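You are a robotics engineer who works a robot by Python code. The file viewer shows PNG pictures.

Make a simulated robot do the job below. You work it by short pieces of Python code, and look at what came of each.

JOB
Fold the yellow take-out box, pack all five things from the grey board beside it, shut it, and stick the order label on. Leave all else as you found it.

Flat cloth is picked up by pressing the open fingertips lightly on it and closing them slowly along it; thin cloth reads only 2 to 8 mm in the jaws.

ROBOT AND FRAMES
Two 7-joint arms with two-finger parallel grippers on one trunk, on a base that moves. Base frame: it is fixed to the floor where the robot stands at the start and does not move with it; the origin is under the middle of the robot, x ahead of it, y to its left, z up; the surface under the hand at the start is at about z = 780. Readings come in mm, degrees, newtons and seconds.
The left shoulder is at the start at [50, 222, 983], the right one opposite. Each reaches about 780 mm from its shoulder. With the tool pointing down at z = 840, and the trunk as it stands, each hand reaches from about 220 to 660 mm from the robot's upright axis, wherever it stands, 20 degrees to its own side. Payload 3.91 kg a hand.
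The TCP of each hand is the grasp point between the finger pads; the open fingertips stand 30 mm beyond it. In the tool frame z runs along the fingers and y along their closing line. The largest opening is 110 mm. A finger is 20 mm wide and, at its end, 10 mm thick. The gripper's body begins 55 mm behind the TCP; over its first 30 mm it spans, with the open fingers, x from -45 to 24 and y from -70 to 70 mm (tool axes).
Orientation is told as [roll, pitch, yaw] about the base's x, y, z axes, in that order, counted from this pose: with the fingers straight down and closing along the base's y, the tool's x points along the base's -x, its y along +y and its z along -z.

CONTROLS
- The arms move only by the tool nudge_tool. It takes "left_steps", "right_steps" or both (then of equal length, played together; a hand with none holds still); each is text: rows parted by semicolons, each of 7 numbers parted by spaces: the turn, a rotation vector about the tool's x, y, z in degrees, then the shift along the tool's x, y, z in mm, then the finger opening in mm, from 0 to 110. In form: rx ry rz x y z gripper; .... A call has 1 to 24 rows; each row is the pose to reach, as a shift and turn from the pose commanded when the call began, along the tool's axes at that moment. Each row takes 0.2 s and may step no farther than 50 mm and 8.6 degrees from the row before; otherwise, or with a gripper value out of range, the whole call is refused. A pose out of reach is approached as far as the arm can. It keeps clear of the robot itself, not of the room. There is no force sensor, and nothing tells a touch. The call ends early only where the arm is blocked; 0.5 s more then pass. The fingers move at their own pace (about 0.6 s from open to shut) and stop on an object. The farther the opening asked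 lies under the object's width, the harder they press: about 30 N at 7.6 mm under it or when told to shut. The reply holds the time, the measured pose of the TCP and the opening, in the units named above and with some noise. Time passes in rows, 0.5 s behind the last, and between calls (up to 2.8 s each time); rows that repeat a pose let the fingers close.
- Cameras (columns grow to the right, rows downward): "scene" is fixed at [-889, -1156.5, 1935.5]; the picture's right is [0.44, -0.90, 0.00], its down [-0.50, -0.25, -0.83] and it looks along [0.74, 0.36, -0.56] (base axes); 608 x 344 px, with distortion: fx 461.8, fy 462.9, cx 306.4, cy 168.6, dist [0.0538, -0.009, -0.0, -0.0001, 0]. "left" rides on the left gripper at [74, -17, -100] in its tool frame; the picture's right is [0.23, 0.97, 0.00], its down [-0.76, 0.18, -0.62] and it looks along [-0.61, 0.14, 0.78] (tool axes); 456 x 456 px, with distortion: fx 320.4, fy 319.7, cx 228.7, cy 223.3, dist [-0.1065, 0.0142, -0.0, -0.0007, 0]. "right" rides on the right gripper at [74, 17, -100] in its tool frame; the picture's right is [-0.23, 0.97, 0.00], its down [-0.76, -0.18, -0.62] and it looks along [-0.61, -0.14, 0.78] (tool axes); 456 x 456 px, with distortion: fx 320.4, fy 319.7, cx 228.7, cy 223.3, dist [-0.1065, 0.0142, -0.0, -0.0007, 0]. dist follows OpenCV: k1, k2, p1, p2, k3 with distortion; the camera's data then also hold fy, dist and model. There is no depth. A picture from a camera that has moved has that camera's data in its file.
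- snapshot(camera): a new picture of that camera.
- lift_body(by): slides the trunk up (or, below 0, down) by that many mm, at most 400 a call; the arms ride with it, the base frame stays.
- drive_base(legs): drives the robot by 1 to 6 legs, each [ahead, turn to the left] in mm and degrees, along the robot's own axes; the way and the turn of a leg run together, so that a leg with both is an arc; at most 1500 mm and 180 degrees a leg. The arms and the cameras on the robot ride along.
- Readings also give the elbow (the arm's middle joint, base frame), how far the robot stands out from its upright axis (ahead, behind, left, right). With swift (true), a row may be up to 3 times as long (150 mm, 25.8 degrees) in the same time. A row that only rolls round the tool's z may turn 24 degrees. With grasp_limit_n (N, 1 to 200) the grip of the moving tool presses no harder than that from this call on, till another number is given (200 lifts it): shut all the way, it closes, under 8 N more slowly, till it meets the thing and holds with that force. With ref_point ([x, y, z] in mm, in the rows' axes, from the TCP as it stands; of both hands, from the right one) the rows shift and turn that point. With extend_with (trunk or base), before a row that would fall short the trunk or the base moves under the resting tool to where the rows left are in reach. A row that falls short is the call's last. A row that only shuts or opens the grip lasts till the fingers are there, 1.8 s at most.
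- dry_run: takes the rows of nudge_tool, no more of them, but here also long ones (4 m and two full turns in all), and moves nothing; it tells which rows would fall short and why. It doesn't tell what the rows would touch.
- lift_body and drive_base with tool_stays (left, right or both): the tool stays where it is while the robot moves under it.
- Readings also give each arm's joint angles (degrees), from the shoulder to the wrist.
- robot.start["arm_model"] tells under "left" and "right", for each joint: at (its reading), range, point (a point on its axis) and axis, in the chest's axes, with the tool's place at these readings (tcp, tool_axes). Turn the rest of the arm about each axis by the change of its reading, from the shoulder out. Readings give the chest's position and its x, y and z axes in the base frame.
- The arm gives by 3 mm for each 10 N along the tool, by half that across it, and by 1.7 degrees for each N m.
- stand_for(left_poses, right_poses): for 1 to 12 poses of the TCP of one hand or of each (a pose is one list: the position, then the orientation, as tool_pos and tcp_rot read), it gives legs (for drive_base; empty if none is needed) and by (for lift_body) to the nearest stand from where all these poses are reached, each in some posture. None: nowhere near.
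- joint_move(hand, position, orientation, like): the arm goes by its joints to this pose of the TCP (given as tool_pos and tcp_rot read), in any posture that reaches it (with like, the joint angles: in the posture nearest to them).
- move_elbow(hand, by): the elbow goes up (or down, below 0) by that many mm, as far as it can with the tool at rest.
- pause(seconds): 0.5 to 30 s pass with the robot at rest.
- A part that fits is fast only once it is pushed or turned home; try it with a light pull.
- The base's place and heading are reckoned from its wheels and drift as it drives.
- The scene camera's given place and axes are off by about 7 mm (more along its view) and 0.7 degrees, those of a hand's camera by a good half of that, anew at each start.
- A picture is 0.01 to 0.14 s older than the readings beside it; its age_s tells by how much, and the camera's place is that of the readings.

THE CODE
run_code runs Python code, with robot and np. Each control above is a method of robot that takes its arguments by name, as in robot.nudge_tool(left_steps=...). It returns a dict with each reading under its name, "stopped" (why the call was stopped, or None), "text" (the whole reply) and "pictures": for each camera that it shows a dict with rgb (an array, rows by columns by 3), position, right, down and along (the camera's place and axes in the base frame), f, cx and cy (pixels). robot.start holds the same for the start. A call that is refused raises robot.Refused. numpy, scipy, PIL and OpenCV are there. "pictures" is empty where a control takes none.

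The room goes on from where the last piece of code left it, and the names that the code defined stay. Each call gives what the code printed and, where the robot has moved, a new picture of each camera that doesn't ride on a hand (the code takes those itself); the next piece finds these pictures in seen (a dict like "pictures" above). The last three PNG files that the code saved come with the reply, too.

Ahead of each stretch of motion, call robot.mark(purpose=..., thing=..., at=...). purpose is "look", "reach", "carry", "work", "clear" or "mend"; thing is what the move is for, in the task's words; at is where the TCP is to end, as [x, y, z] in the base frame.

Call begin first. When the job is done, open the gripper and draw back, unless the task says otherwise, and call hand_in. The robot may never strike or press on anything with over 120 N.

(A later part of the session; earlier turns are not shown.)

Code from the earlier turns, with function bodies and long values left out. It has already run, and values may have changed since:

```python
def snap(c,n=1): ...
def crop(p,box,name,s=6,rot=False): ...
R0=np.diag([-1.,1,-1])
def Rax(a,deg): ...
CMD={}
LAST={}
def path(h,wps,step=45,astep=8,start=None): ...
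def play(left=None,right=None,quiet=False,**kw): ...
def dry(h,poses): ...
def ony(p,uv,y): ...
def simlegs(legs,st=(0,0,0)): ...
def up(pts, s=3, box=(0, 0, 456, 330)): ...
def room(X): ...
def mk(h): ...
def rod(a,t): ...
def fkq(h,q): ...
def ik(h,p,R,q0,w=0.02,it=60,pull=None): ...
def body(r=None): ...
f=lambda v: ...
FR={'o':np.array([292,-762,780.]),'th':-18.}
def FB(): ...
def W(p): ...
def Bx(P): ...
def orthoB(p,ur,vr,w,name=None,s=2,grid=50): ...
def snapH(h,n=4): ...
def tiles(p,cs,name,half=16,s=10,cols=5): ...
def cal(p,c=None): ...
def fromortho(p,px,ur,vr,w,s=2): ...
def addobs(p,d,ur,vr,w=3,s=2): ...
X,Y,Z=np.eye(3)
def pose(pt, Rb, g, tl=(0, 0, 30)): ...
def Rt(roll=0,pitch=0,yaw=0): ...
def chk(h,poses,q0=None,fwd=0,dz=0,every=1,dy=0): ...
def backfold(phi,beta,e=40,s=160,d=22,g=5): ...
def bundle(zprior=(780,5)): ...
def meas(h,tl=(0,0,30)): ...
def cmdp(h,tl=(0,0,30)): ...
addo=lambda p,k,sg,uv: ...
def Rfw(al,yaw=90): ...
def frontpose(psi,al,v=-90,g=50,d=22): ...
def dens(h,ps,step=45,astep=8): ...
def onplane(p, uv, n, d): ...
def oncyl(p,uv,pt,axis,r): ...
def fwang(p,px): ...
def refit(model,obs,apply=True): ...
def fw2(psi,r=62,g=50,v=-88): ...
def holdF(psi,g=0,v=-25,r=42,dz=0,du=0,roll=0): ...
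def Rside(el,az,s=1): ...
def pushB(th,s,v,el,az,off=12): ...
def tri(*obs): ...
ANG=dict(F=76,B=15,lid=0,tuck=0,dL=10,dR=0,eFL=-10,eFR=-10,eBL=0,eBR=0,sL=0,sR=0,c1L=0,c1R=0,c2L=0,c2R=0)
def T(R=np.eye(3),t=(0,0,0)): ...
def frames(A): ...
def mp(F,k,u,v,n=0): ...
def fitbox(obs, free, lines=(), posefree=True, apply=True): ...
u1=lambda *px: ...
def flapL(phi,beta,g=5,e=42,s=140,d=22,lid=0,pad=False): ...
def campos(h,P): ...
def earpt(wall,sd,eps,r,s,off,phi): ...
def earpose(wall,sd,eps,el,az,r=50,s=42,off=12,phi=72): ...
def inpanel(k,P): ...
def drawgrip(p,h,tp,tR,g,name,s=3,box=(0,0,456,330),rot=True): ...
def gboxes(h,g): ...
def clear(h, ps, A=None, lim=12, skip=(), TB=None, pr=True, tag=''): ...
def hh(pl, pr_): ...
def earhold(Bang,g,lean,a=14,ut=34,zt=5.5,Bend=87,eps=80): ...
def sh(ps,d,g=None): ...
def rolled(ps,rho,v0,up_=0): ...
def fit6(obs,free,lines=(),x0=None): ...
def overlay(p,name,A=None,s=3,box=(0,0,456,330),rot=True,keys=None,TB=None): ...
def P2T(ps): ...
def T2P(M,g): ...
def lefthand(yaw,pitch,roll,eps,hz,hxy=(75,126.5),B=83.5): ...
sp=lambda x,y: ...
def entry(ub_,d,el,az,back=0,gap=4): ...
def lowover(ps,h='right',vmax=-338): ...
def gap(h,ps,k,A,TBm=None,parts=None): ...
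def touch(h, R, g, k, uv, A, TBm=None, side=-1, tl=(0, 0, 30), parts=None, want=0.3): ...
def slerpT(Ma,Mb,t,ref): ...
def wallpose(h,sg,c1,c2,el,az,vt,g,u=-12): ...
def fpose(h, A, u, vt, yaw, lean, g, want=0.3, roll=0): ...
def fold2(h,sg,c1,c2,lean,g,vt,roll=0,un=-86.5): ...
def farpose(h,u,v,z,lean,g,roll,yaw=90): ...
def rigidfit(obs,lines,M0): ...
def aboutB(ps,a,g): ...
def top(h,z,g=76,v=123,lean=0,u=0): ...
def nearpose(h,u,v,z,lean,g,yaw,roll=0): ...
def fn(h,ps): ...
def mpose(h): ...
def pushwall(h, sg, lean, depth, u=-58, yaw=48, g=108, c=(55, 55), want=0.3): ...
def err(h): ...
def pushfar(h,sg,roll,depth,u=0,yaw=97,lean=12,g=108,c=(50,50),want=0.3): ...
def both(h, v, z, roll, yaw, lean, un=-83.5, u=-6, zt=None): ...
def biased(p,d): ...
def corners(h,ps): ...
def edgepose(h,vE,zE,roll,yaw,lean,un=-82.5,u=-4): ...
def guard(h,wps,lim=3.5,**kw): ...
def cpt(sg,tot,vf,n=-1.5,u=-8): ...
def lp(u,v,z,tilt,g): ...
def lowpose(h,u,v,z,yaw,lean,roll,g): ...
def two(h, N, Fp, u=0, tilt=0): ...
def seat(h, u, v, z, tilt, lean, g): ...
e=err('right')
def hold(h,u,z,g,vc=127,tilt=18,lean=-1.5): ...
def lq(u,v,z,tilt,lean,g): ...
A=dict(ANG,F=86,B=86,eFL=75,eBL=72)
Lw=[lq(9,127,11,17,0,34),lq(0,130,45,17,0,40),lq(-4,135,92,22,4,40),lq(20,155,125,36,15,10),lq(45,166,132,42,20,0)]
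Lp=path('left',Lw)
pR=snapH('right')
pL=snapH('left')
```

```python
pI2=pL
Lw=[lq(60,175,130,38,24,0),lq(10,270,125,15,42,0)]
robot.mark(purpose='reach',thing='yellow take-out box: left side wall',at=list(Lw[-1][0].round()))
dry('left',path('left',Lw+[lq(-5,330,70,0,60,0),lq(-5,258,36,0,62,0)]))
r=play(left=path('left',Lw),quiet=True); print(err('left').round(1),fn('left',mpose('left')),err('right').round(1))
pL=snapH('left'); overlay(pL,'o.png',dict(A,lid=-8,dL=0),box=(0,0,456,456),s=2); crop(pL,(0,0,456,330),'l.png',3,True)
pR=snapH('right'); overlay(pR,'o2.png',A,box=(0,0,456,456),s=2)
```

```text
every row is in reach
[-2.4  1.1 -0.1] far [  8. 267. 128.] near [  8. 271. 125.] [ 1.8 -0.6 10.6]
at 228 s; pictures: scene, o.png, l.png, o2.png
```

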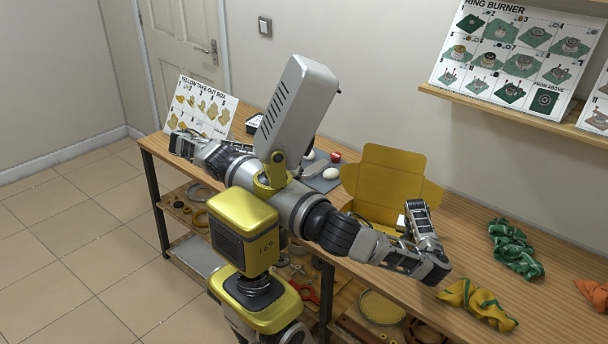

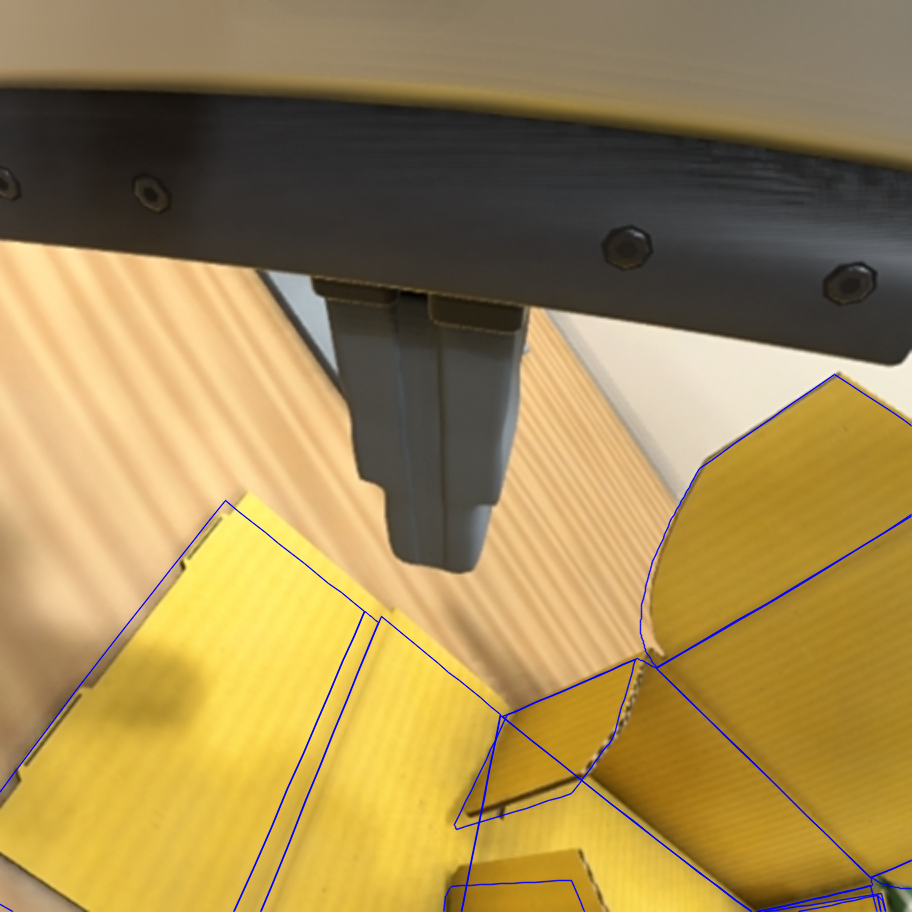

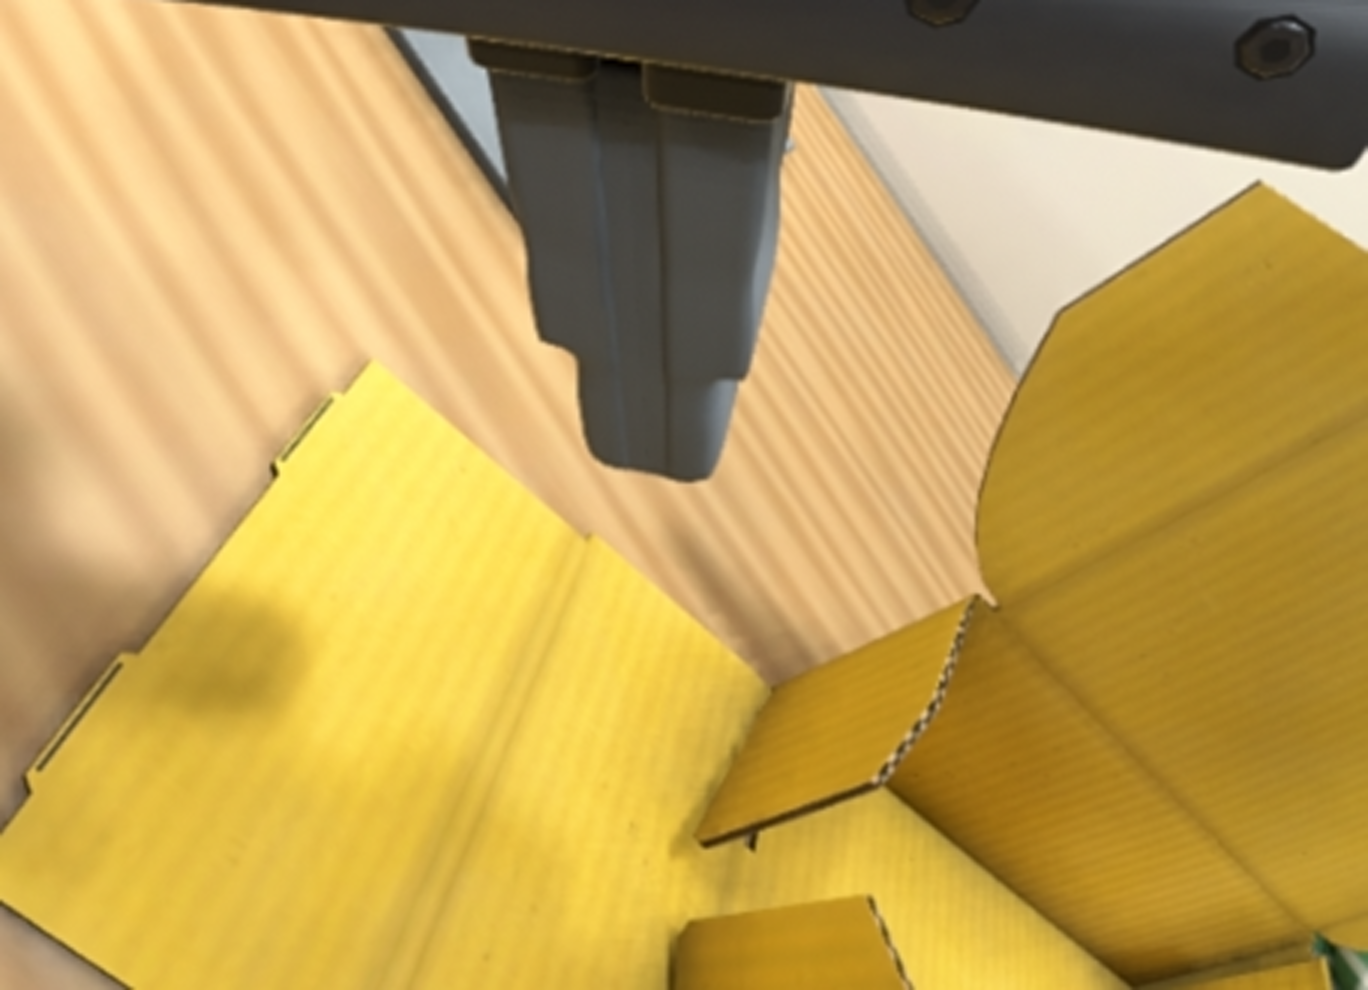

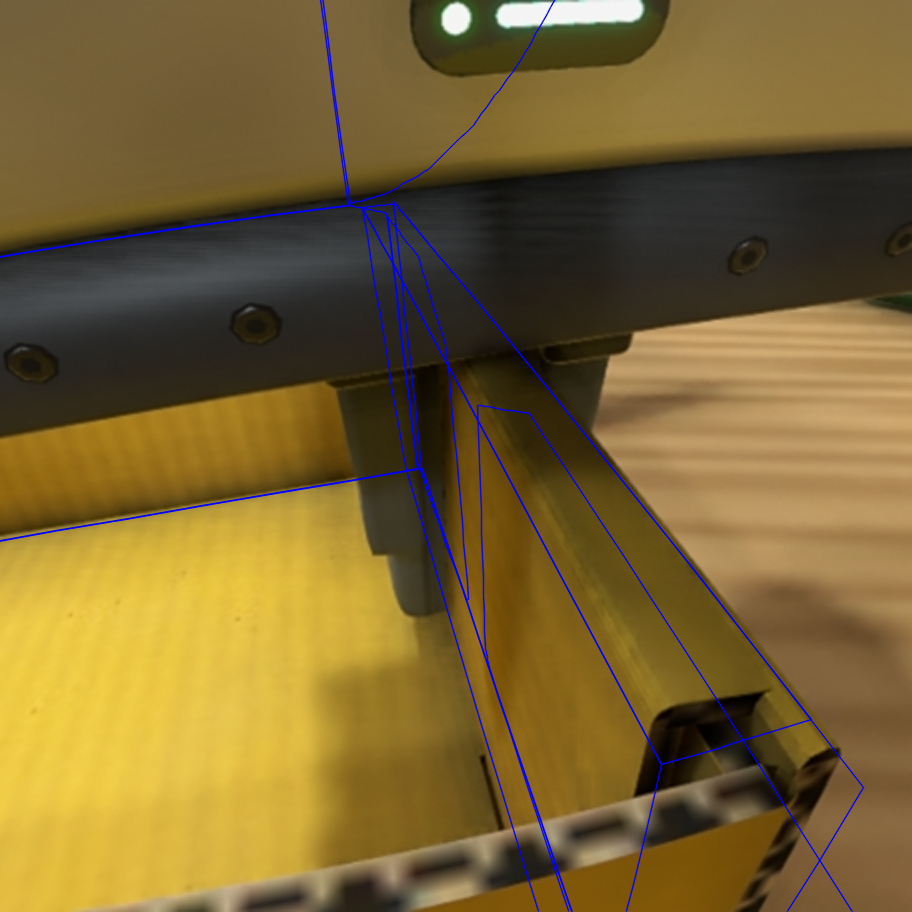

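```python
ANG.update(F=86,B=86,lid=-8,dL=0,eFL=76,eBL=76)
obs=[(pL,u1(372,359),'c2L',(75.2,298,1.5)),(pL,u1(592,534),'sL',(82,211,1.5)),(pL,u1(588,540),'c1L',(78,211,1.5)),(pL,u1(343,396),'c2L',(59,298,1.5)),(pL,u1(139,656),'c2L',(-26.5,298,1.5)),
 (pL,u1(1259,181),'dL',(289,189.5,0)),(pL,u1(1059,312),'dL',(233,189.5,0)),(pL,u1(978,597),'B',(161,126.5,0)),(pL,u1(879,782),'eBL',(145,201.5,0)),(pL,u1(701,843),'eBL',(88,201.5,0)),
 (pL,u1(871,899),'eFL',(-145,201.5,0)),(pL,u1(1318,936),'B',(164,-117,0)),(pL,u1(1134,984),'B',(83,-120,1.5))]
lines=[(pL,u1(130,988),'c2L',(-78,219.5,1.5),(-75.2,298,1.5)),(pL,u1(900,797),'B',(83,-127,1.5),(83,0,1.5)),(pL,u1(1340,425),'lid',(164,116.5,1.5),(321,116.5,1.5))]
FRR=dict(FR); 
fitbox(obs,['B','lid','dL','eBL','eFL'],lines,apply=True)
overlay(pL,'o.png',ANG,box=(0,0,456,456),s=2)
print(fn('right',mpose('right')))
```

```text
shift [ 5.6 -4.2 -1. ] sd [0.6 0.5 0.1] {'B': (85.3, 0.5), 'lid': (-4.8, 1.0), 'dL': (-3.9, 1.7), 'eBL': (71.7, 0.7), 'eFL': (74.5, 1.3)} max res 2.9
far [  15. -113.   15.] near [  15. -128.   15.]
at 228 s; pictures: o.png
```

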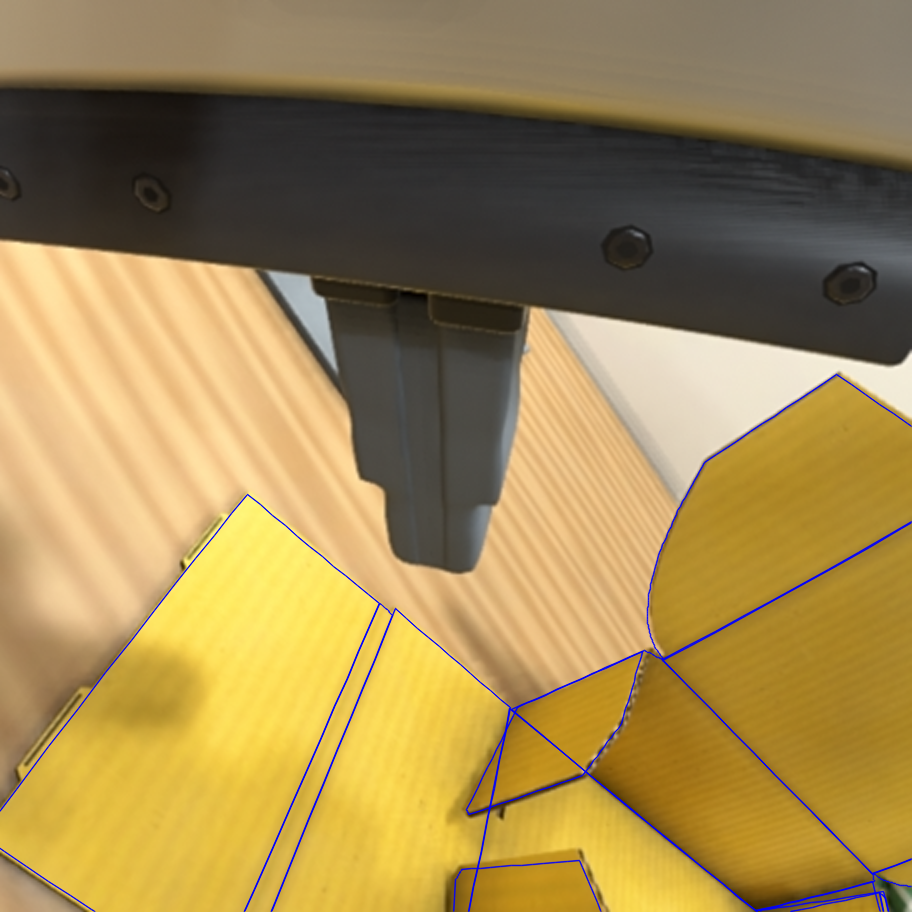

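```python
V0=-125.5
def TBr(rho): c=np.array([0,V0,0.]); return T(t=c)@T(Rax(X,rho))@T(t=-c)
def sweep(rho,sg,c,lean,g,vt=262,u=0):
    A={'sL':sg,'c1L':c/2+1,'c2L':c/2-1} if c else {'sL':sg,'c1L':0,'c2L':0}
    if sg>55: A.update(eBL=max(72,sg),eFL=max(75,sg))
    ps=touch('left',Rax(X,-lean)@R0,g,'c2L',(u,vt),A,TBm=TBr(rho),tl=(0,-(g/2+5),30),parts=('tip-','fin-','blk-'))
    clear('left',ps,A,lim=12,TB=TBr(rho),tag=f'{rho,sg,c} '+fn('left',ps)); return ps
RB=sh(mpose('right'),(0,0,-2.5)); RB=[RB[0],CMD['right'][1],5]
En=[lq(0,345,95,3,56,0),lq(0,325,52,0,62,0),lq(0,256,35,0,62,0)]
for w in En: clear('left',w,lim=25,TB=TBr(10),tag=fn('left',w))
SP=[(10,6,3,64,0),(7,17,11,68,0),(3,30,20,66,12),(0,44,30,62,40),(0,58,41,57,62),(0,72,52,51,70),(0,82,60,47,70)]
SWL=[sweep(*a) for a in SP]
dry('left',path('left',En+SWL)); dry('right',[RB,rolled(RB,5,V0),rolled(RB,10,V0)])
print(LAST['left_elbow'],Bx(LAST['left_elbow']))
```

```text
far [  0. 342.  99.] near [  0. 345.  95.] 
far [ -0. 323.  56.] near [ -0. 325.  52.] 
far [ -0. 254.  39.] near [ -0. 256.  35.] c2L:fin++17,blk++25,tip-+15,fin-+2,blk-+17 table:body+24
(10, 6, 3) far [ -0. 257.  69.] near [ -0. 259.  65.] c2L:tip-+7,fin-+0
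(7, 17, 11) far [  0. 248.  89.] near [  0. 250.  85.] c2L:tip++10,tip-+1,fin-+0
(3, 30, 20) far [  0. 234.  96.] near [  0. 241.  81.] c2L:tip-+2,fin-+7
(0, 44, 30) far [ -0. 208. 106.] near [  0. 230.  66.] c2L:tip-+1
(0, 58, 41) far [  0. 171. 123.] near [  0. 207.  67.] c2L:tip-+1
(0, 72, 52) far [ -0. 130. 125.] near [  0. 178.  67.] c2L:tip-+0
(0, 82, 60) far [  0. 104. 120.] near [ -0. 155.  65.] c2L:tip-+1
every row is in reach
every row is in reach
[165.0, -182.2, 1109.7] [-175.63834901  674.88461912  329.7       ]
at 228 s; pictures: scene
```

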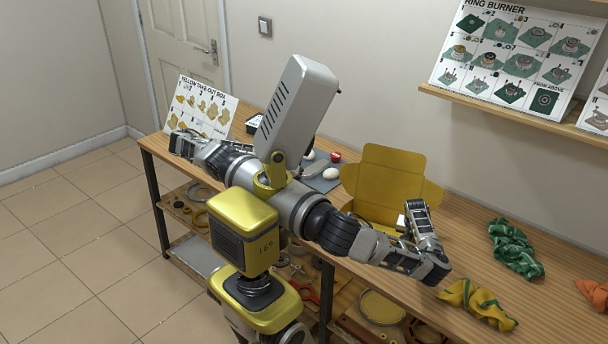

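```python
robot.mark(purpose='work',thing='yellow take-out box: raise the left wall\'s edge',at=list(En[1][0].round()))
Lp=path('left',En[:2],step=30); n=len(Lp); print(n)
Rp=[RB]+[rolled(RB,10*(i+1)/(n-2),V0) for i in range(n-2)]
r=play(left=Lp,right=Rp,quiet=True); print(err('left').round(1),fn('left',mpose('left')),err('right').round(1),LAST['right_opening'])
pL=snapH('left'); overlay(pL,'o.png',ANG,box=(0,0,456,456),s=2,TB=TBr(10))
```

```text
5
[0.1 0.5 1. ] far [  0. 323.  57.] near [  0. 326.  53.] [-0.3  0.3  3.3] 9.2
at 230 s; pictures: scene, o.png
```

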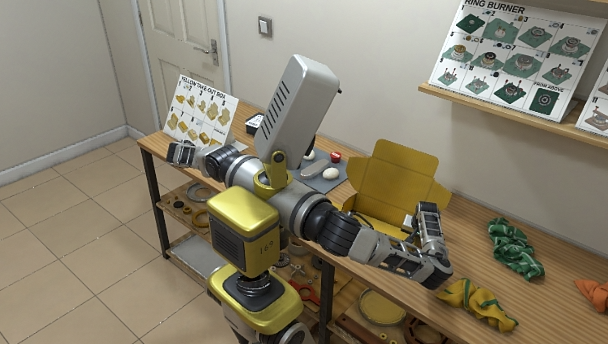

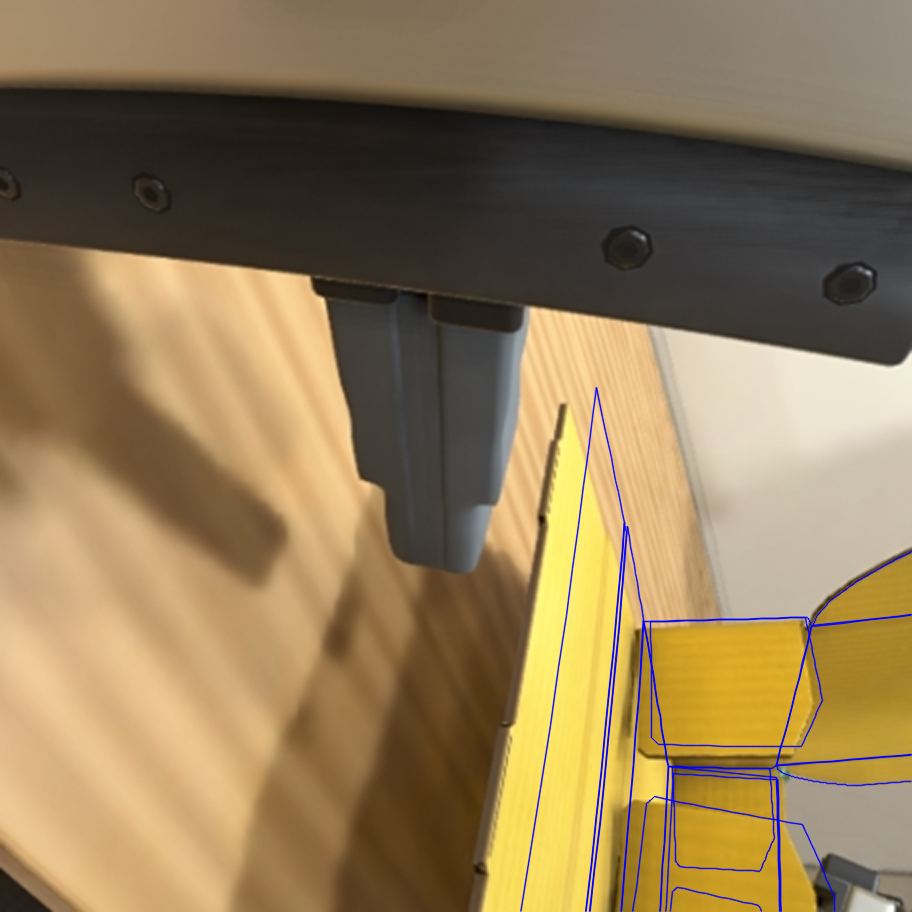

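```python
robot.mark(purpose='work',thing='yellow take-out box: left side wall',at=list(SWL[3][0].round()))
Lp=[lq(0,295,38,0,62,0),lq(0,258,28,0,62,0),lq(0,258,46,0,63,0)]+SWL[:4]
Rp=[rolled(RB,a,V0) for a in (10,10,10,10,7,3,0)]
r=play(left=Lp,right=Rp,quiet=True); print(err('left').round(1),fn('left',mpose('left')),err('right').round(1),LAST['right_opening'])
pL=snapH('left'); overlay(pL,'o.png',dict(ANG,sL=44,c1L=16,c2L=14,eBL=80,eFL=80),box=(0,0,456,456),s=2)
```

```text
[-0.1 -0.1  1.2] far [  0. 208. 107.] near [  0. 229.  67.] [ 0.6 -1.1  1.9] 9.3
at 233 s; pictures: scene, o.png
```

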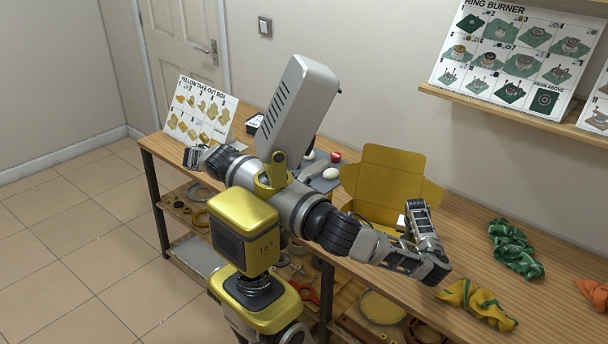

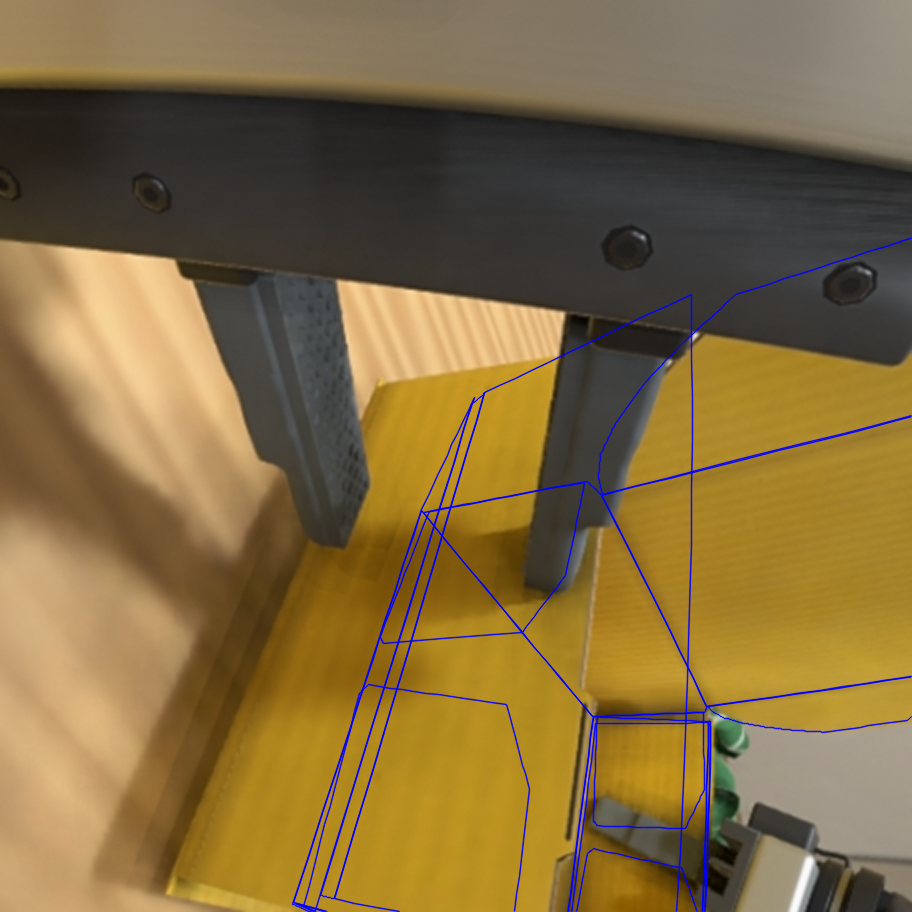

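```python
crop(pL,(0,0,456,330),'l.png',3,True); pS=snap('scene',8); crop(pS,(290,130,450,260),'s.png',7)
u2=lambda x,y: np.array([456-x/2-.5,456-y/2-.5])
print(u1(300,300),u2(200,452))
ANG.update(sL=22,c1L=40,c2L=35)
obs=[(pL,u2(379,381),'sL',(82,211,-1.5)),(pL,u2(169,884),'sL',(-82,211,-1.5)),(pL,u2(586,700),'c2L',(-26.5,298,-1.5)),(pL,u2(558,860),'c2L',(-59,298,-1.5))]
lines=[(pL,u2(597,540),'c2L',(-75,298,-1.5),(75,298,-1.5)),(pL,u2(545,359),'c2L',(78,219.5,-1.5),(75.2,298,-1.5))]
fitbox(obs,['sL','c1L','c2L'],lines,posefree=False,apply=True)
overlay(pL,'o.png',ANG,box=(0,0,456,456),s=2)
Fm=frames(ANG)
for k,a in (('eBL',(88,201.5)),('eBL',(85,198)),('eFL',(-88,201.5)),('eFL',(-85,198))):
    e=mp(Fm,k,*a,-1.5); print(k,e.round(1),(np.linalg.inv(Fm['sL'])@np.r_[e,1]).round(1))
```

```text
[355.33333333 229.33333333] [355.5 229.5]
shift [-0. -0.  0.] sd [0. 0. 0.] {'sL': (21.0, 0.5), 'c1L': (36.4, 10.1), 'c2L': (46.4, 10.9)} max res 3.3
eBL [ 11.5 151.4  13.7] [ 11.5 154.3   3.    1. ]
eBL [ 14.6 150.3  10.5] [ 14.6 152.1   0.4   1. ]
eFL [-10.3 148.   13. ] [-10.3 150.8   3.5   1. ]
eFL [-13.4 147.1   9.8] [-13.4 148.8   0.9   1. ]
at 233 s; pictures: l.png, s.png, o.png
```

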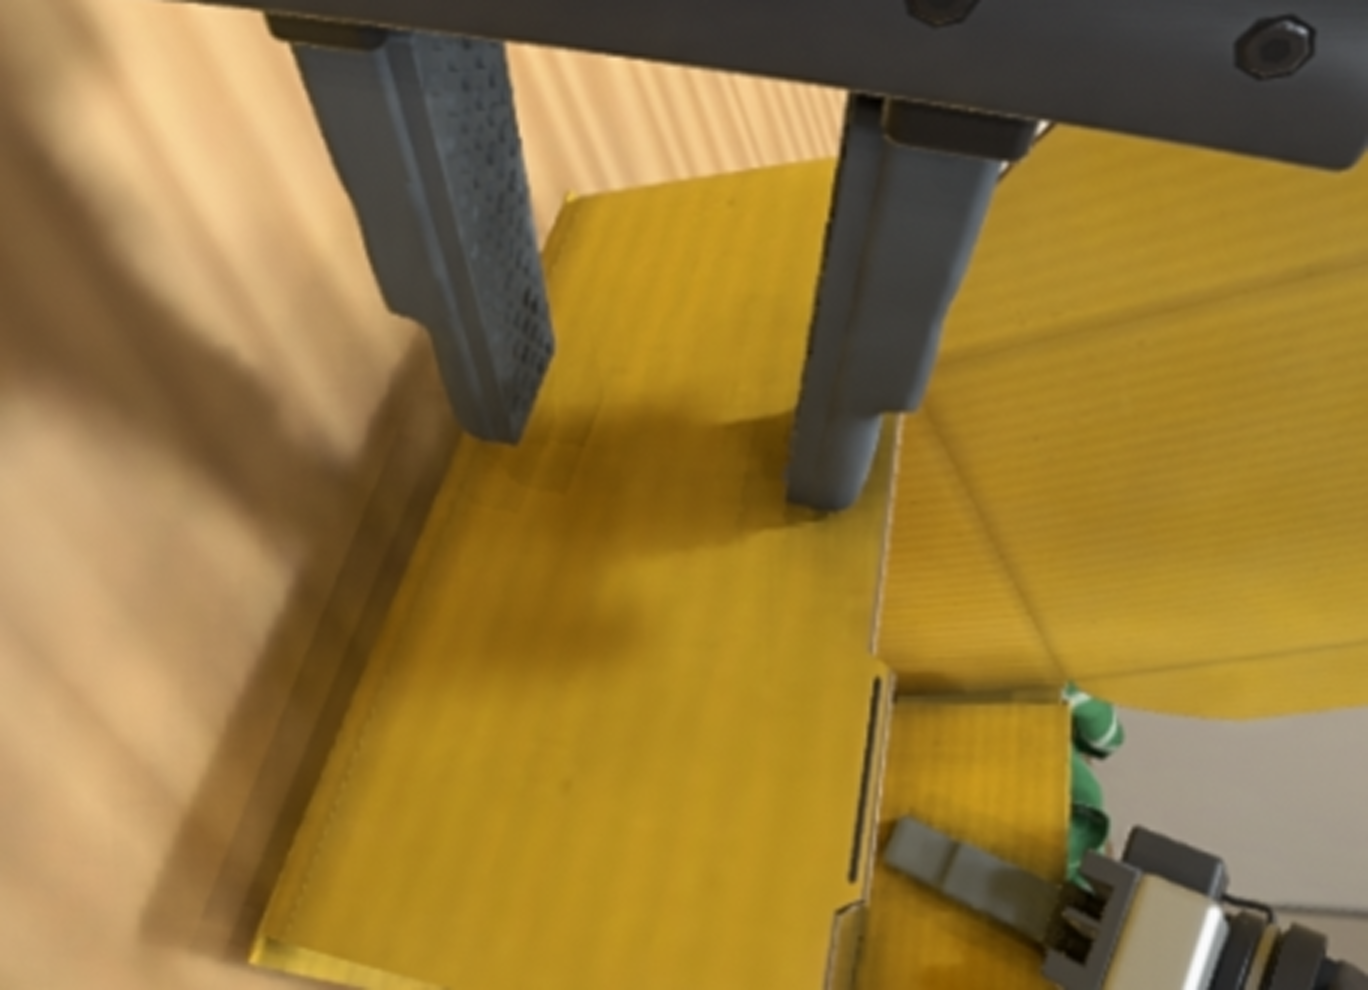

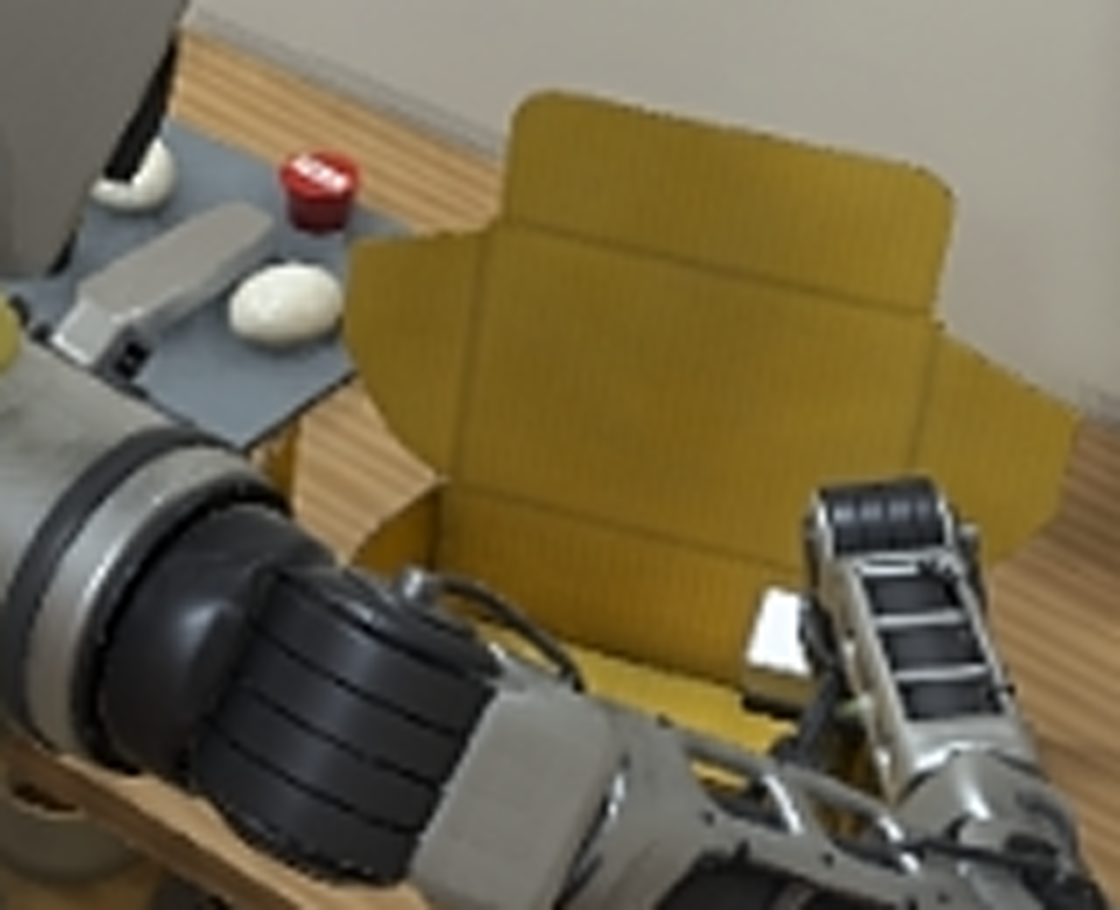

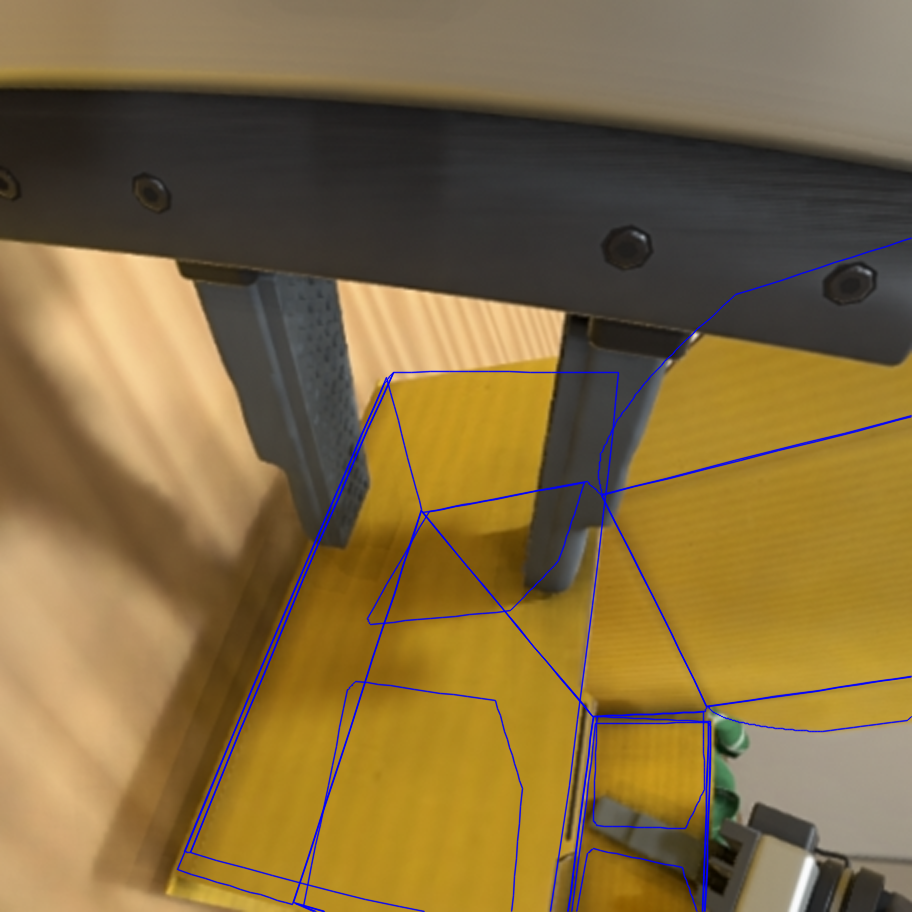

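```python
import linecache
def rq(u,v,z,tilt,lean,g): return pose((u,v,z),Rax(X,lean)@Rax(Y,-tilt)@R0,g,tl=(0,-g/2,30))   # by the right finger's pad tip
Arel=dict(sL=16,c1L=21,c2L=21)
Lrel=touch('left',Rax(X,-66)@R0,0,'c2L',(0,250),Arel,tl=(0,-5,30),parts=('tip-','fin-','blk-'),want=5)
print(fn('left',Lrel)); clear('left',Lrel,Arel,lim=25)
Lw=[lq(0,240,82,0,63,25),Lrel]
m=mpose('right'); tipR=Bx(m[0]+m[1]@[0,0,30]); print(tipR)
Rw=[hold('right',15,18,34,vc=123),hold('right',-5,98,50,vc=123),rq(-2,-90,104,20,4,90),rq(-8,40,100,22,10,108)]
TBv=T(t=(0,4,0))
for w in Rw+[rq(2,52,50,22,11,108),rq(9,56,9,22,11,108),rq(9,56,9,22,15,62)]: clear('right',w,Arel,lim=12,TB=TBv,tag=fn('right',w)+str(hh(Lrel,w)))
Rp=path('right',Rw); print(len(Rp)); dry('right',Rp+[rq(2,52,50,22,11,108),rq(9,56,9,22,11,108),rq(9,56,9,22,15,62),rq(9,56,9,12,28,10),rq(9,56,9,3,42,0)]);
```

```text
far [  0. 240.  50.] near [  0. 242.  45.]
 c2L:tip++13,tip-+6,fin-+13
[  15.17075735 -123.94734543   14.06906967]
far [  15. -101.   17.] near [  15. -140.   18.](304, 'right.body', 'left.tip-') base:tip++12 eFR:body+9 sR:body+6 c1R:fin++10,blk++10,body+5 c2R:tip++10,fin++10,blk++10,body+5
far [ -5. -93.  97.] near [  -5. -148.   99.](325, 'left.tip-', 'right.body') 
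far [ -2.   5. 111.] near [ -2. -90. 104.](234, 'right.tip+', 'left.tip-') 
far [ -8. 151. 120.] near [ -8.  40. 100.](102, 'left.tip-', 'right.tip+') 
far [  2. 163.  72.] near [ 2. 52. 50.](71, 'right.tip+', 'left.tip-') eBL:tip++5 eFL:tip++7
far [  9. 167.  31.] near [ 9. 56.  9.](64, 'left.tip-', 'right.fin+') base:tip-+2 eBL:tip++3,fin++3 eFL:tip++8,fin++2,blk++9 table:tip-+3
far [  9. 121.  26.] near [ 9. 56.  9.](112, 'right.fin+', 'left.tip-') base:tip-+1 table:tip-+3
9
every row is in reach
at 233 s; pictures: scene
```

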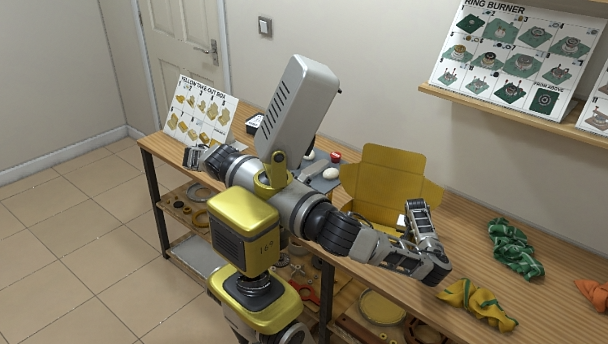

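```python
robot.mark(purpose='mend',thing='yellow take-out box: left ears',at=list(Rw[-1][0].round()))
Rw[-1]=rq(-8,46,96,22,10,108)
Rp=[CMD['right']]*2+path('right',Rw)
r=play(left=Lw,right=Rp,quiet=True); print(err('left').round(1),fn('left',mpose('left')),err('right').round(1),fn('right',mpose('right')))
ANG.update(Arel)
pR=snapH('right'); overlay(pR,'o2.png',ANG,box=(0,0,456,456),s=2,TB=TBv); crop(pR,(0,0,456,330),'r.png',3,True)
pL=snapH('left'); overlay(pL,'o.png',ANG,box=(0,0,456,456),s=2)
```

```text
[-1.5  0.6  0.3] far [ -1. 240.  50.] near [ -2. 242.  45.] [-1.5 -0.3 -0.7] far [ -9. 157. 115.] near [-10.  45.  96.]
at 236 s; pictures: scene, o2.png, r.png, o.png
```

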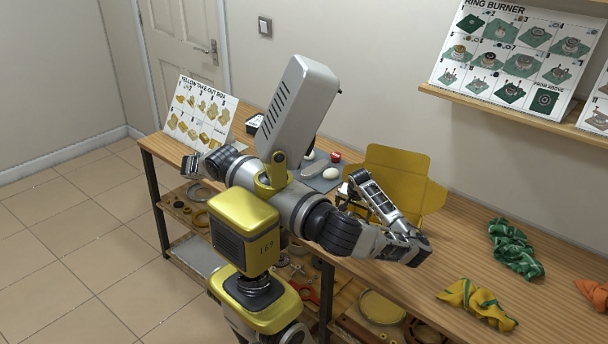

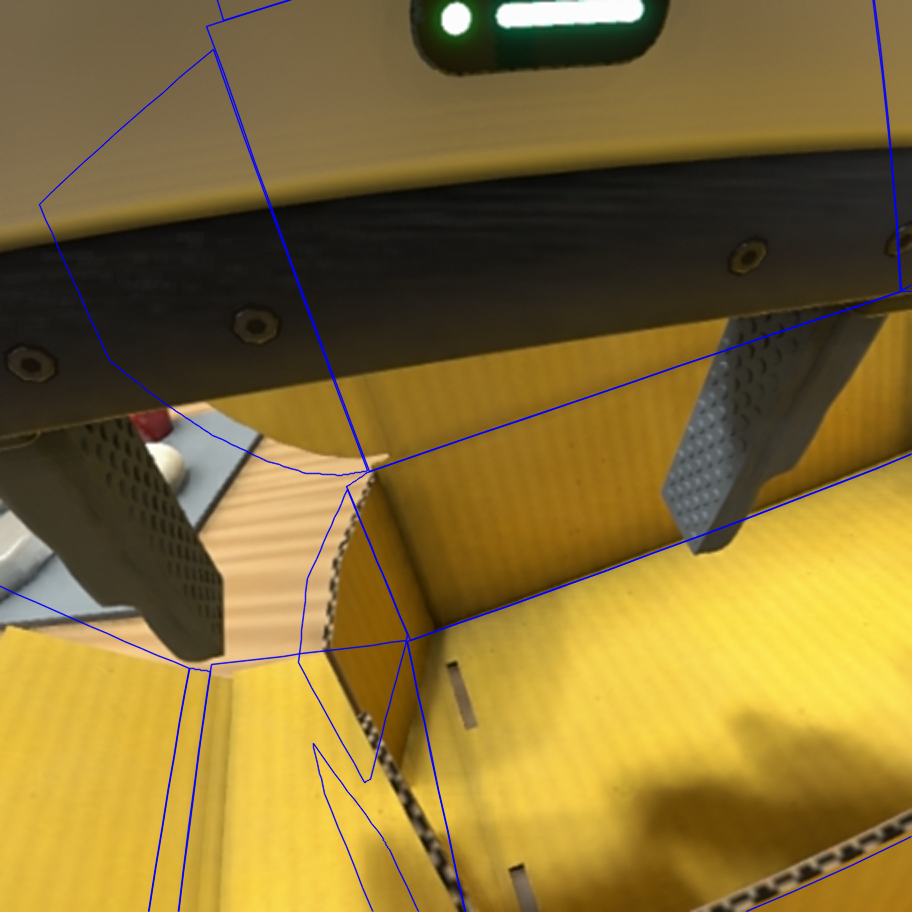

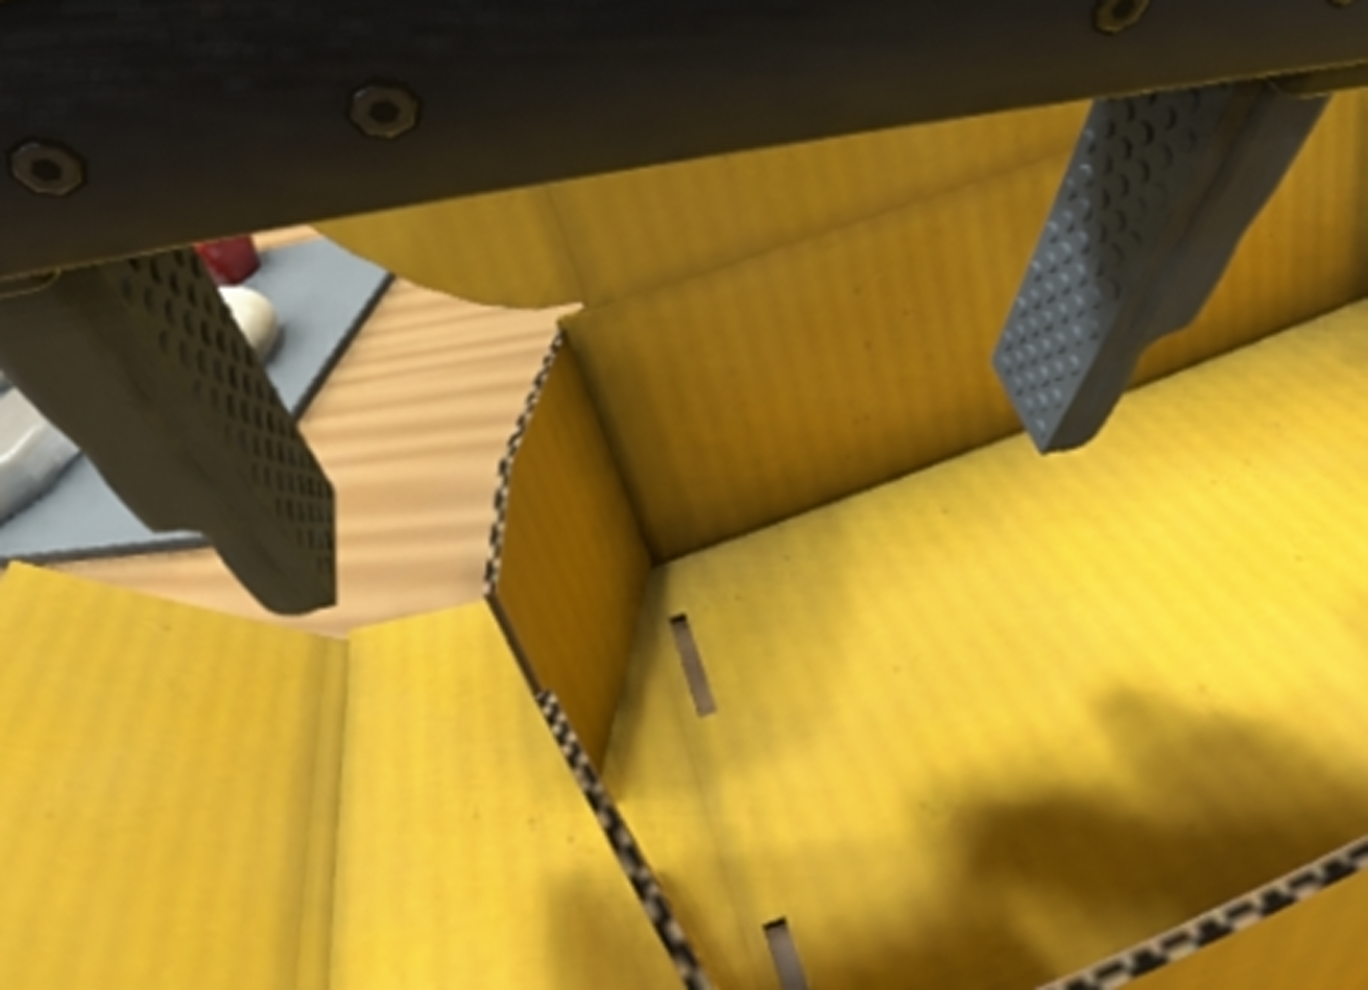

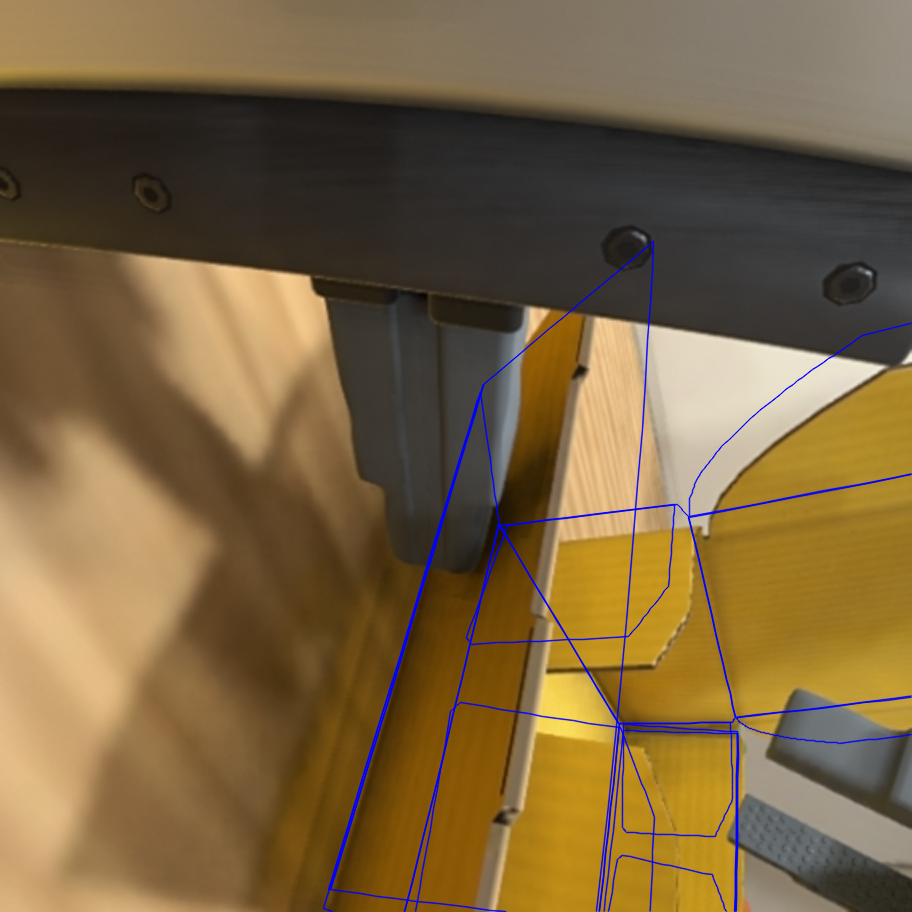

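```python
ANG.update(sL=10,c1L=18,c2L=18)
obs=[(pR,u1(678,616),'base',(59.5,122.5,1.5)),(pR,u1(708,714),'base',(26.5,122.5,1.5)),(pR,u1(774,920),'base',(-26.5,122.5,1.5)),(pR,u1(562,321),'B',(161,126.5,0)),(pR,u1(583,305),'B',(164,117,0)),
 (pR,u1(491,596),'eBL',(145,201.5,0)),(pR,u1(543,691),'eFL',(-145,201.5,0)),(pR,u1(349,631),'sL',(82,211,1.5)),(pR,u1(10,561),'c2L',(75.2,298,1.5))]
lines=[(pR,u1(700,555),'B',(83,-127,1.5),(83,0,1.5)),(pR,u1(1360,303),'B',(83,-127,1.5),(83,0,1.5)),(pR,u1(1070,988),'F',(-162.5,127,0),(-162.5,11,0)),(pR,u1(1360,850),'F',(-162.5,127,0),(-162.5,11,0)),
 (pR,u1(690,975),'eFL',(-157.6,177.8,0),(-160,126.5,0)),(pR,u1(335,988),'sL',(82,211,1.5),(-82,211,1.5)),(pR,u1(1060,160),'B',(164,-117,1.5),(164,117,1.5))]
pLb=biased(pL,(0,3.5,0))
oL=[(pLb,u2(656,667),'eBL',(145,201.5,0)),(pLb,u2(708,537),'B',(164,117,0)),(pLb,u2(541,617),'c2L',(-26.5,301,0)),(pLb,u2(581,372),'c2L',(26.5,298,0))]
lL=[(pLb,u2(490,905),'c2L',(-75,298,0),(75,298,0)),(pLb,u2(560,450),'c2L',(-75,298,0),(75,298,0))]
fitbox(obs,['F','B','eBL','eFL','sL','c1L'],lines,apply=False)
fitbox(obs+oL[:2],['F','B','eBL','eFL','sL','c1L','c2L'],lines+lL,apply=True)
overlay(pR,'o2.png',ANG,box=(0,0,456,456),s=2); overlay(pLb,'o.png',ANG,box=(0,0,456,456),s=2)
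print(fn('left',mpose('left')),fn('right',mpose('right')))
```

```text
shift [ 1.5 -7.7  0.9] sd [0.7 0.4 0.2] {'F': (87.5, 0.6), 'B': (83.9, 0.6), 'eBL': (70.2, 0.9), 'eFL': (76.7, 0.8), 'sL': (11.5, 0.8), 'c1L': (15.9, 1.7)} max res 2.9
shift [ 0.5 -8.3  1.1] sd [0.6 0.4 0.2] {'F': (88.3, 0.6), 'B': (83.7, 0.4), 'eBL': (72.8, 0.8), 'eFL': (76.3, 0.8), 'sL': (12.2, 0.8), 'c1L': (33.8, 132.3), 'c2L': (-0.6, 146.4)} max res 6.9
far [  3. 249.  50.] near [  3. 251.  45.] far [ -7. 165. 115.] near [-9. 54. 96.]
at 236 s; pictures: o2.png, o.png
```

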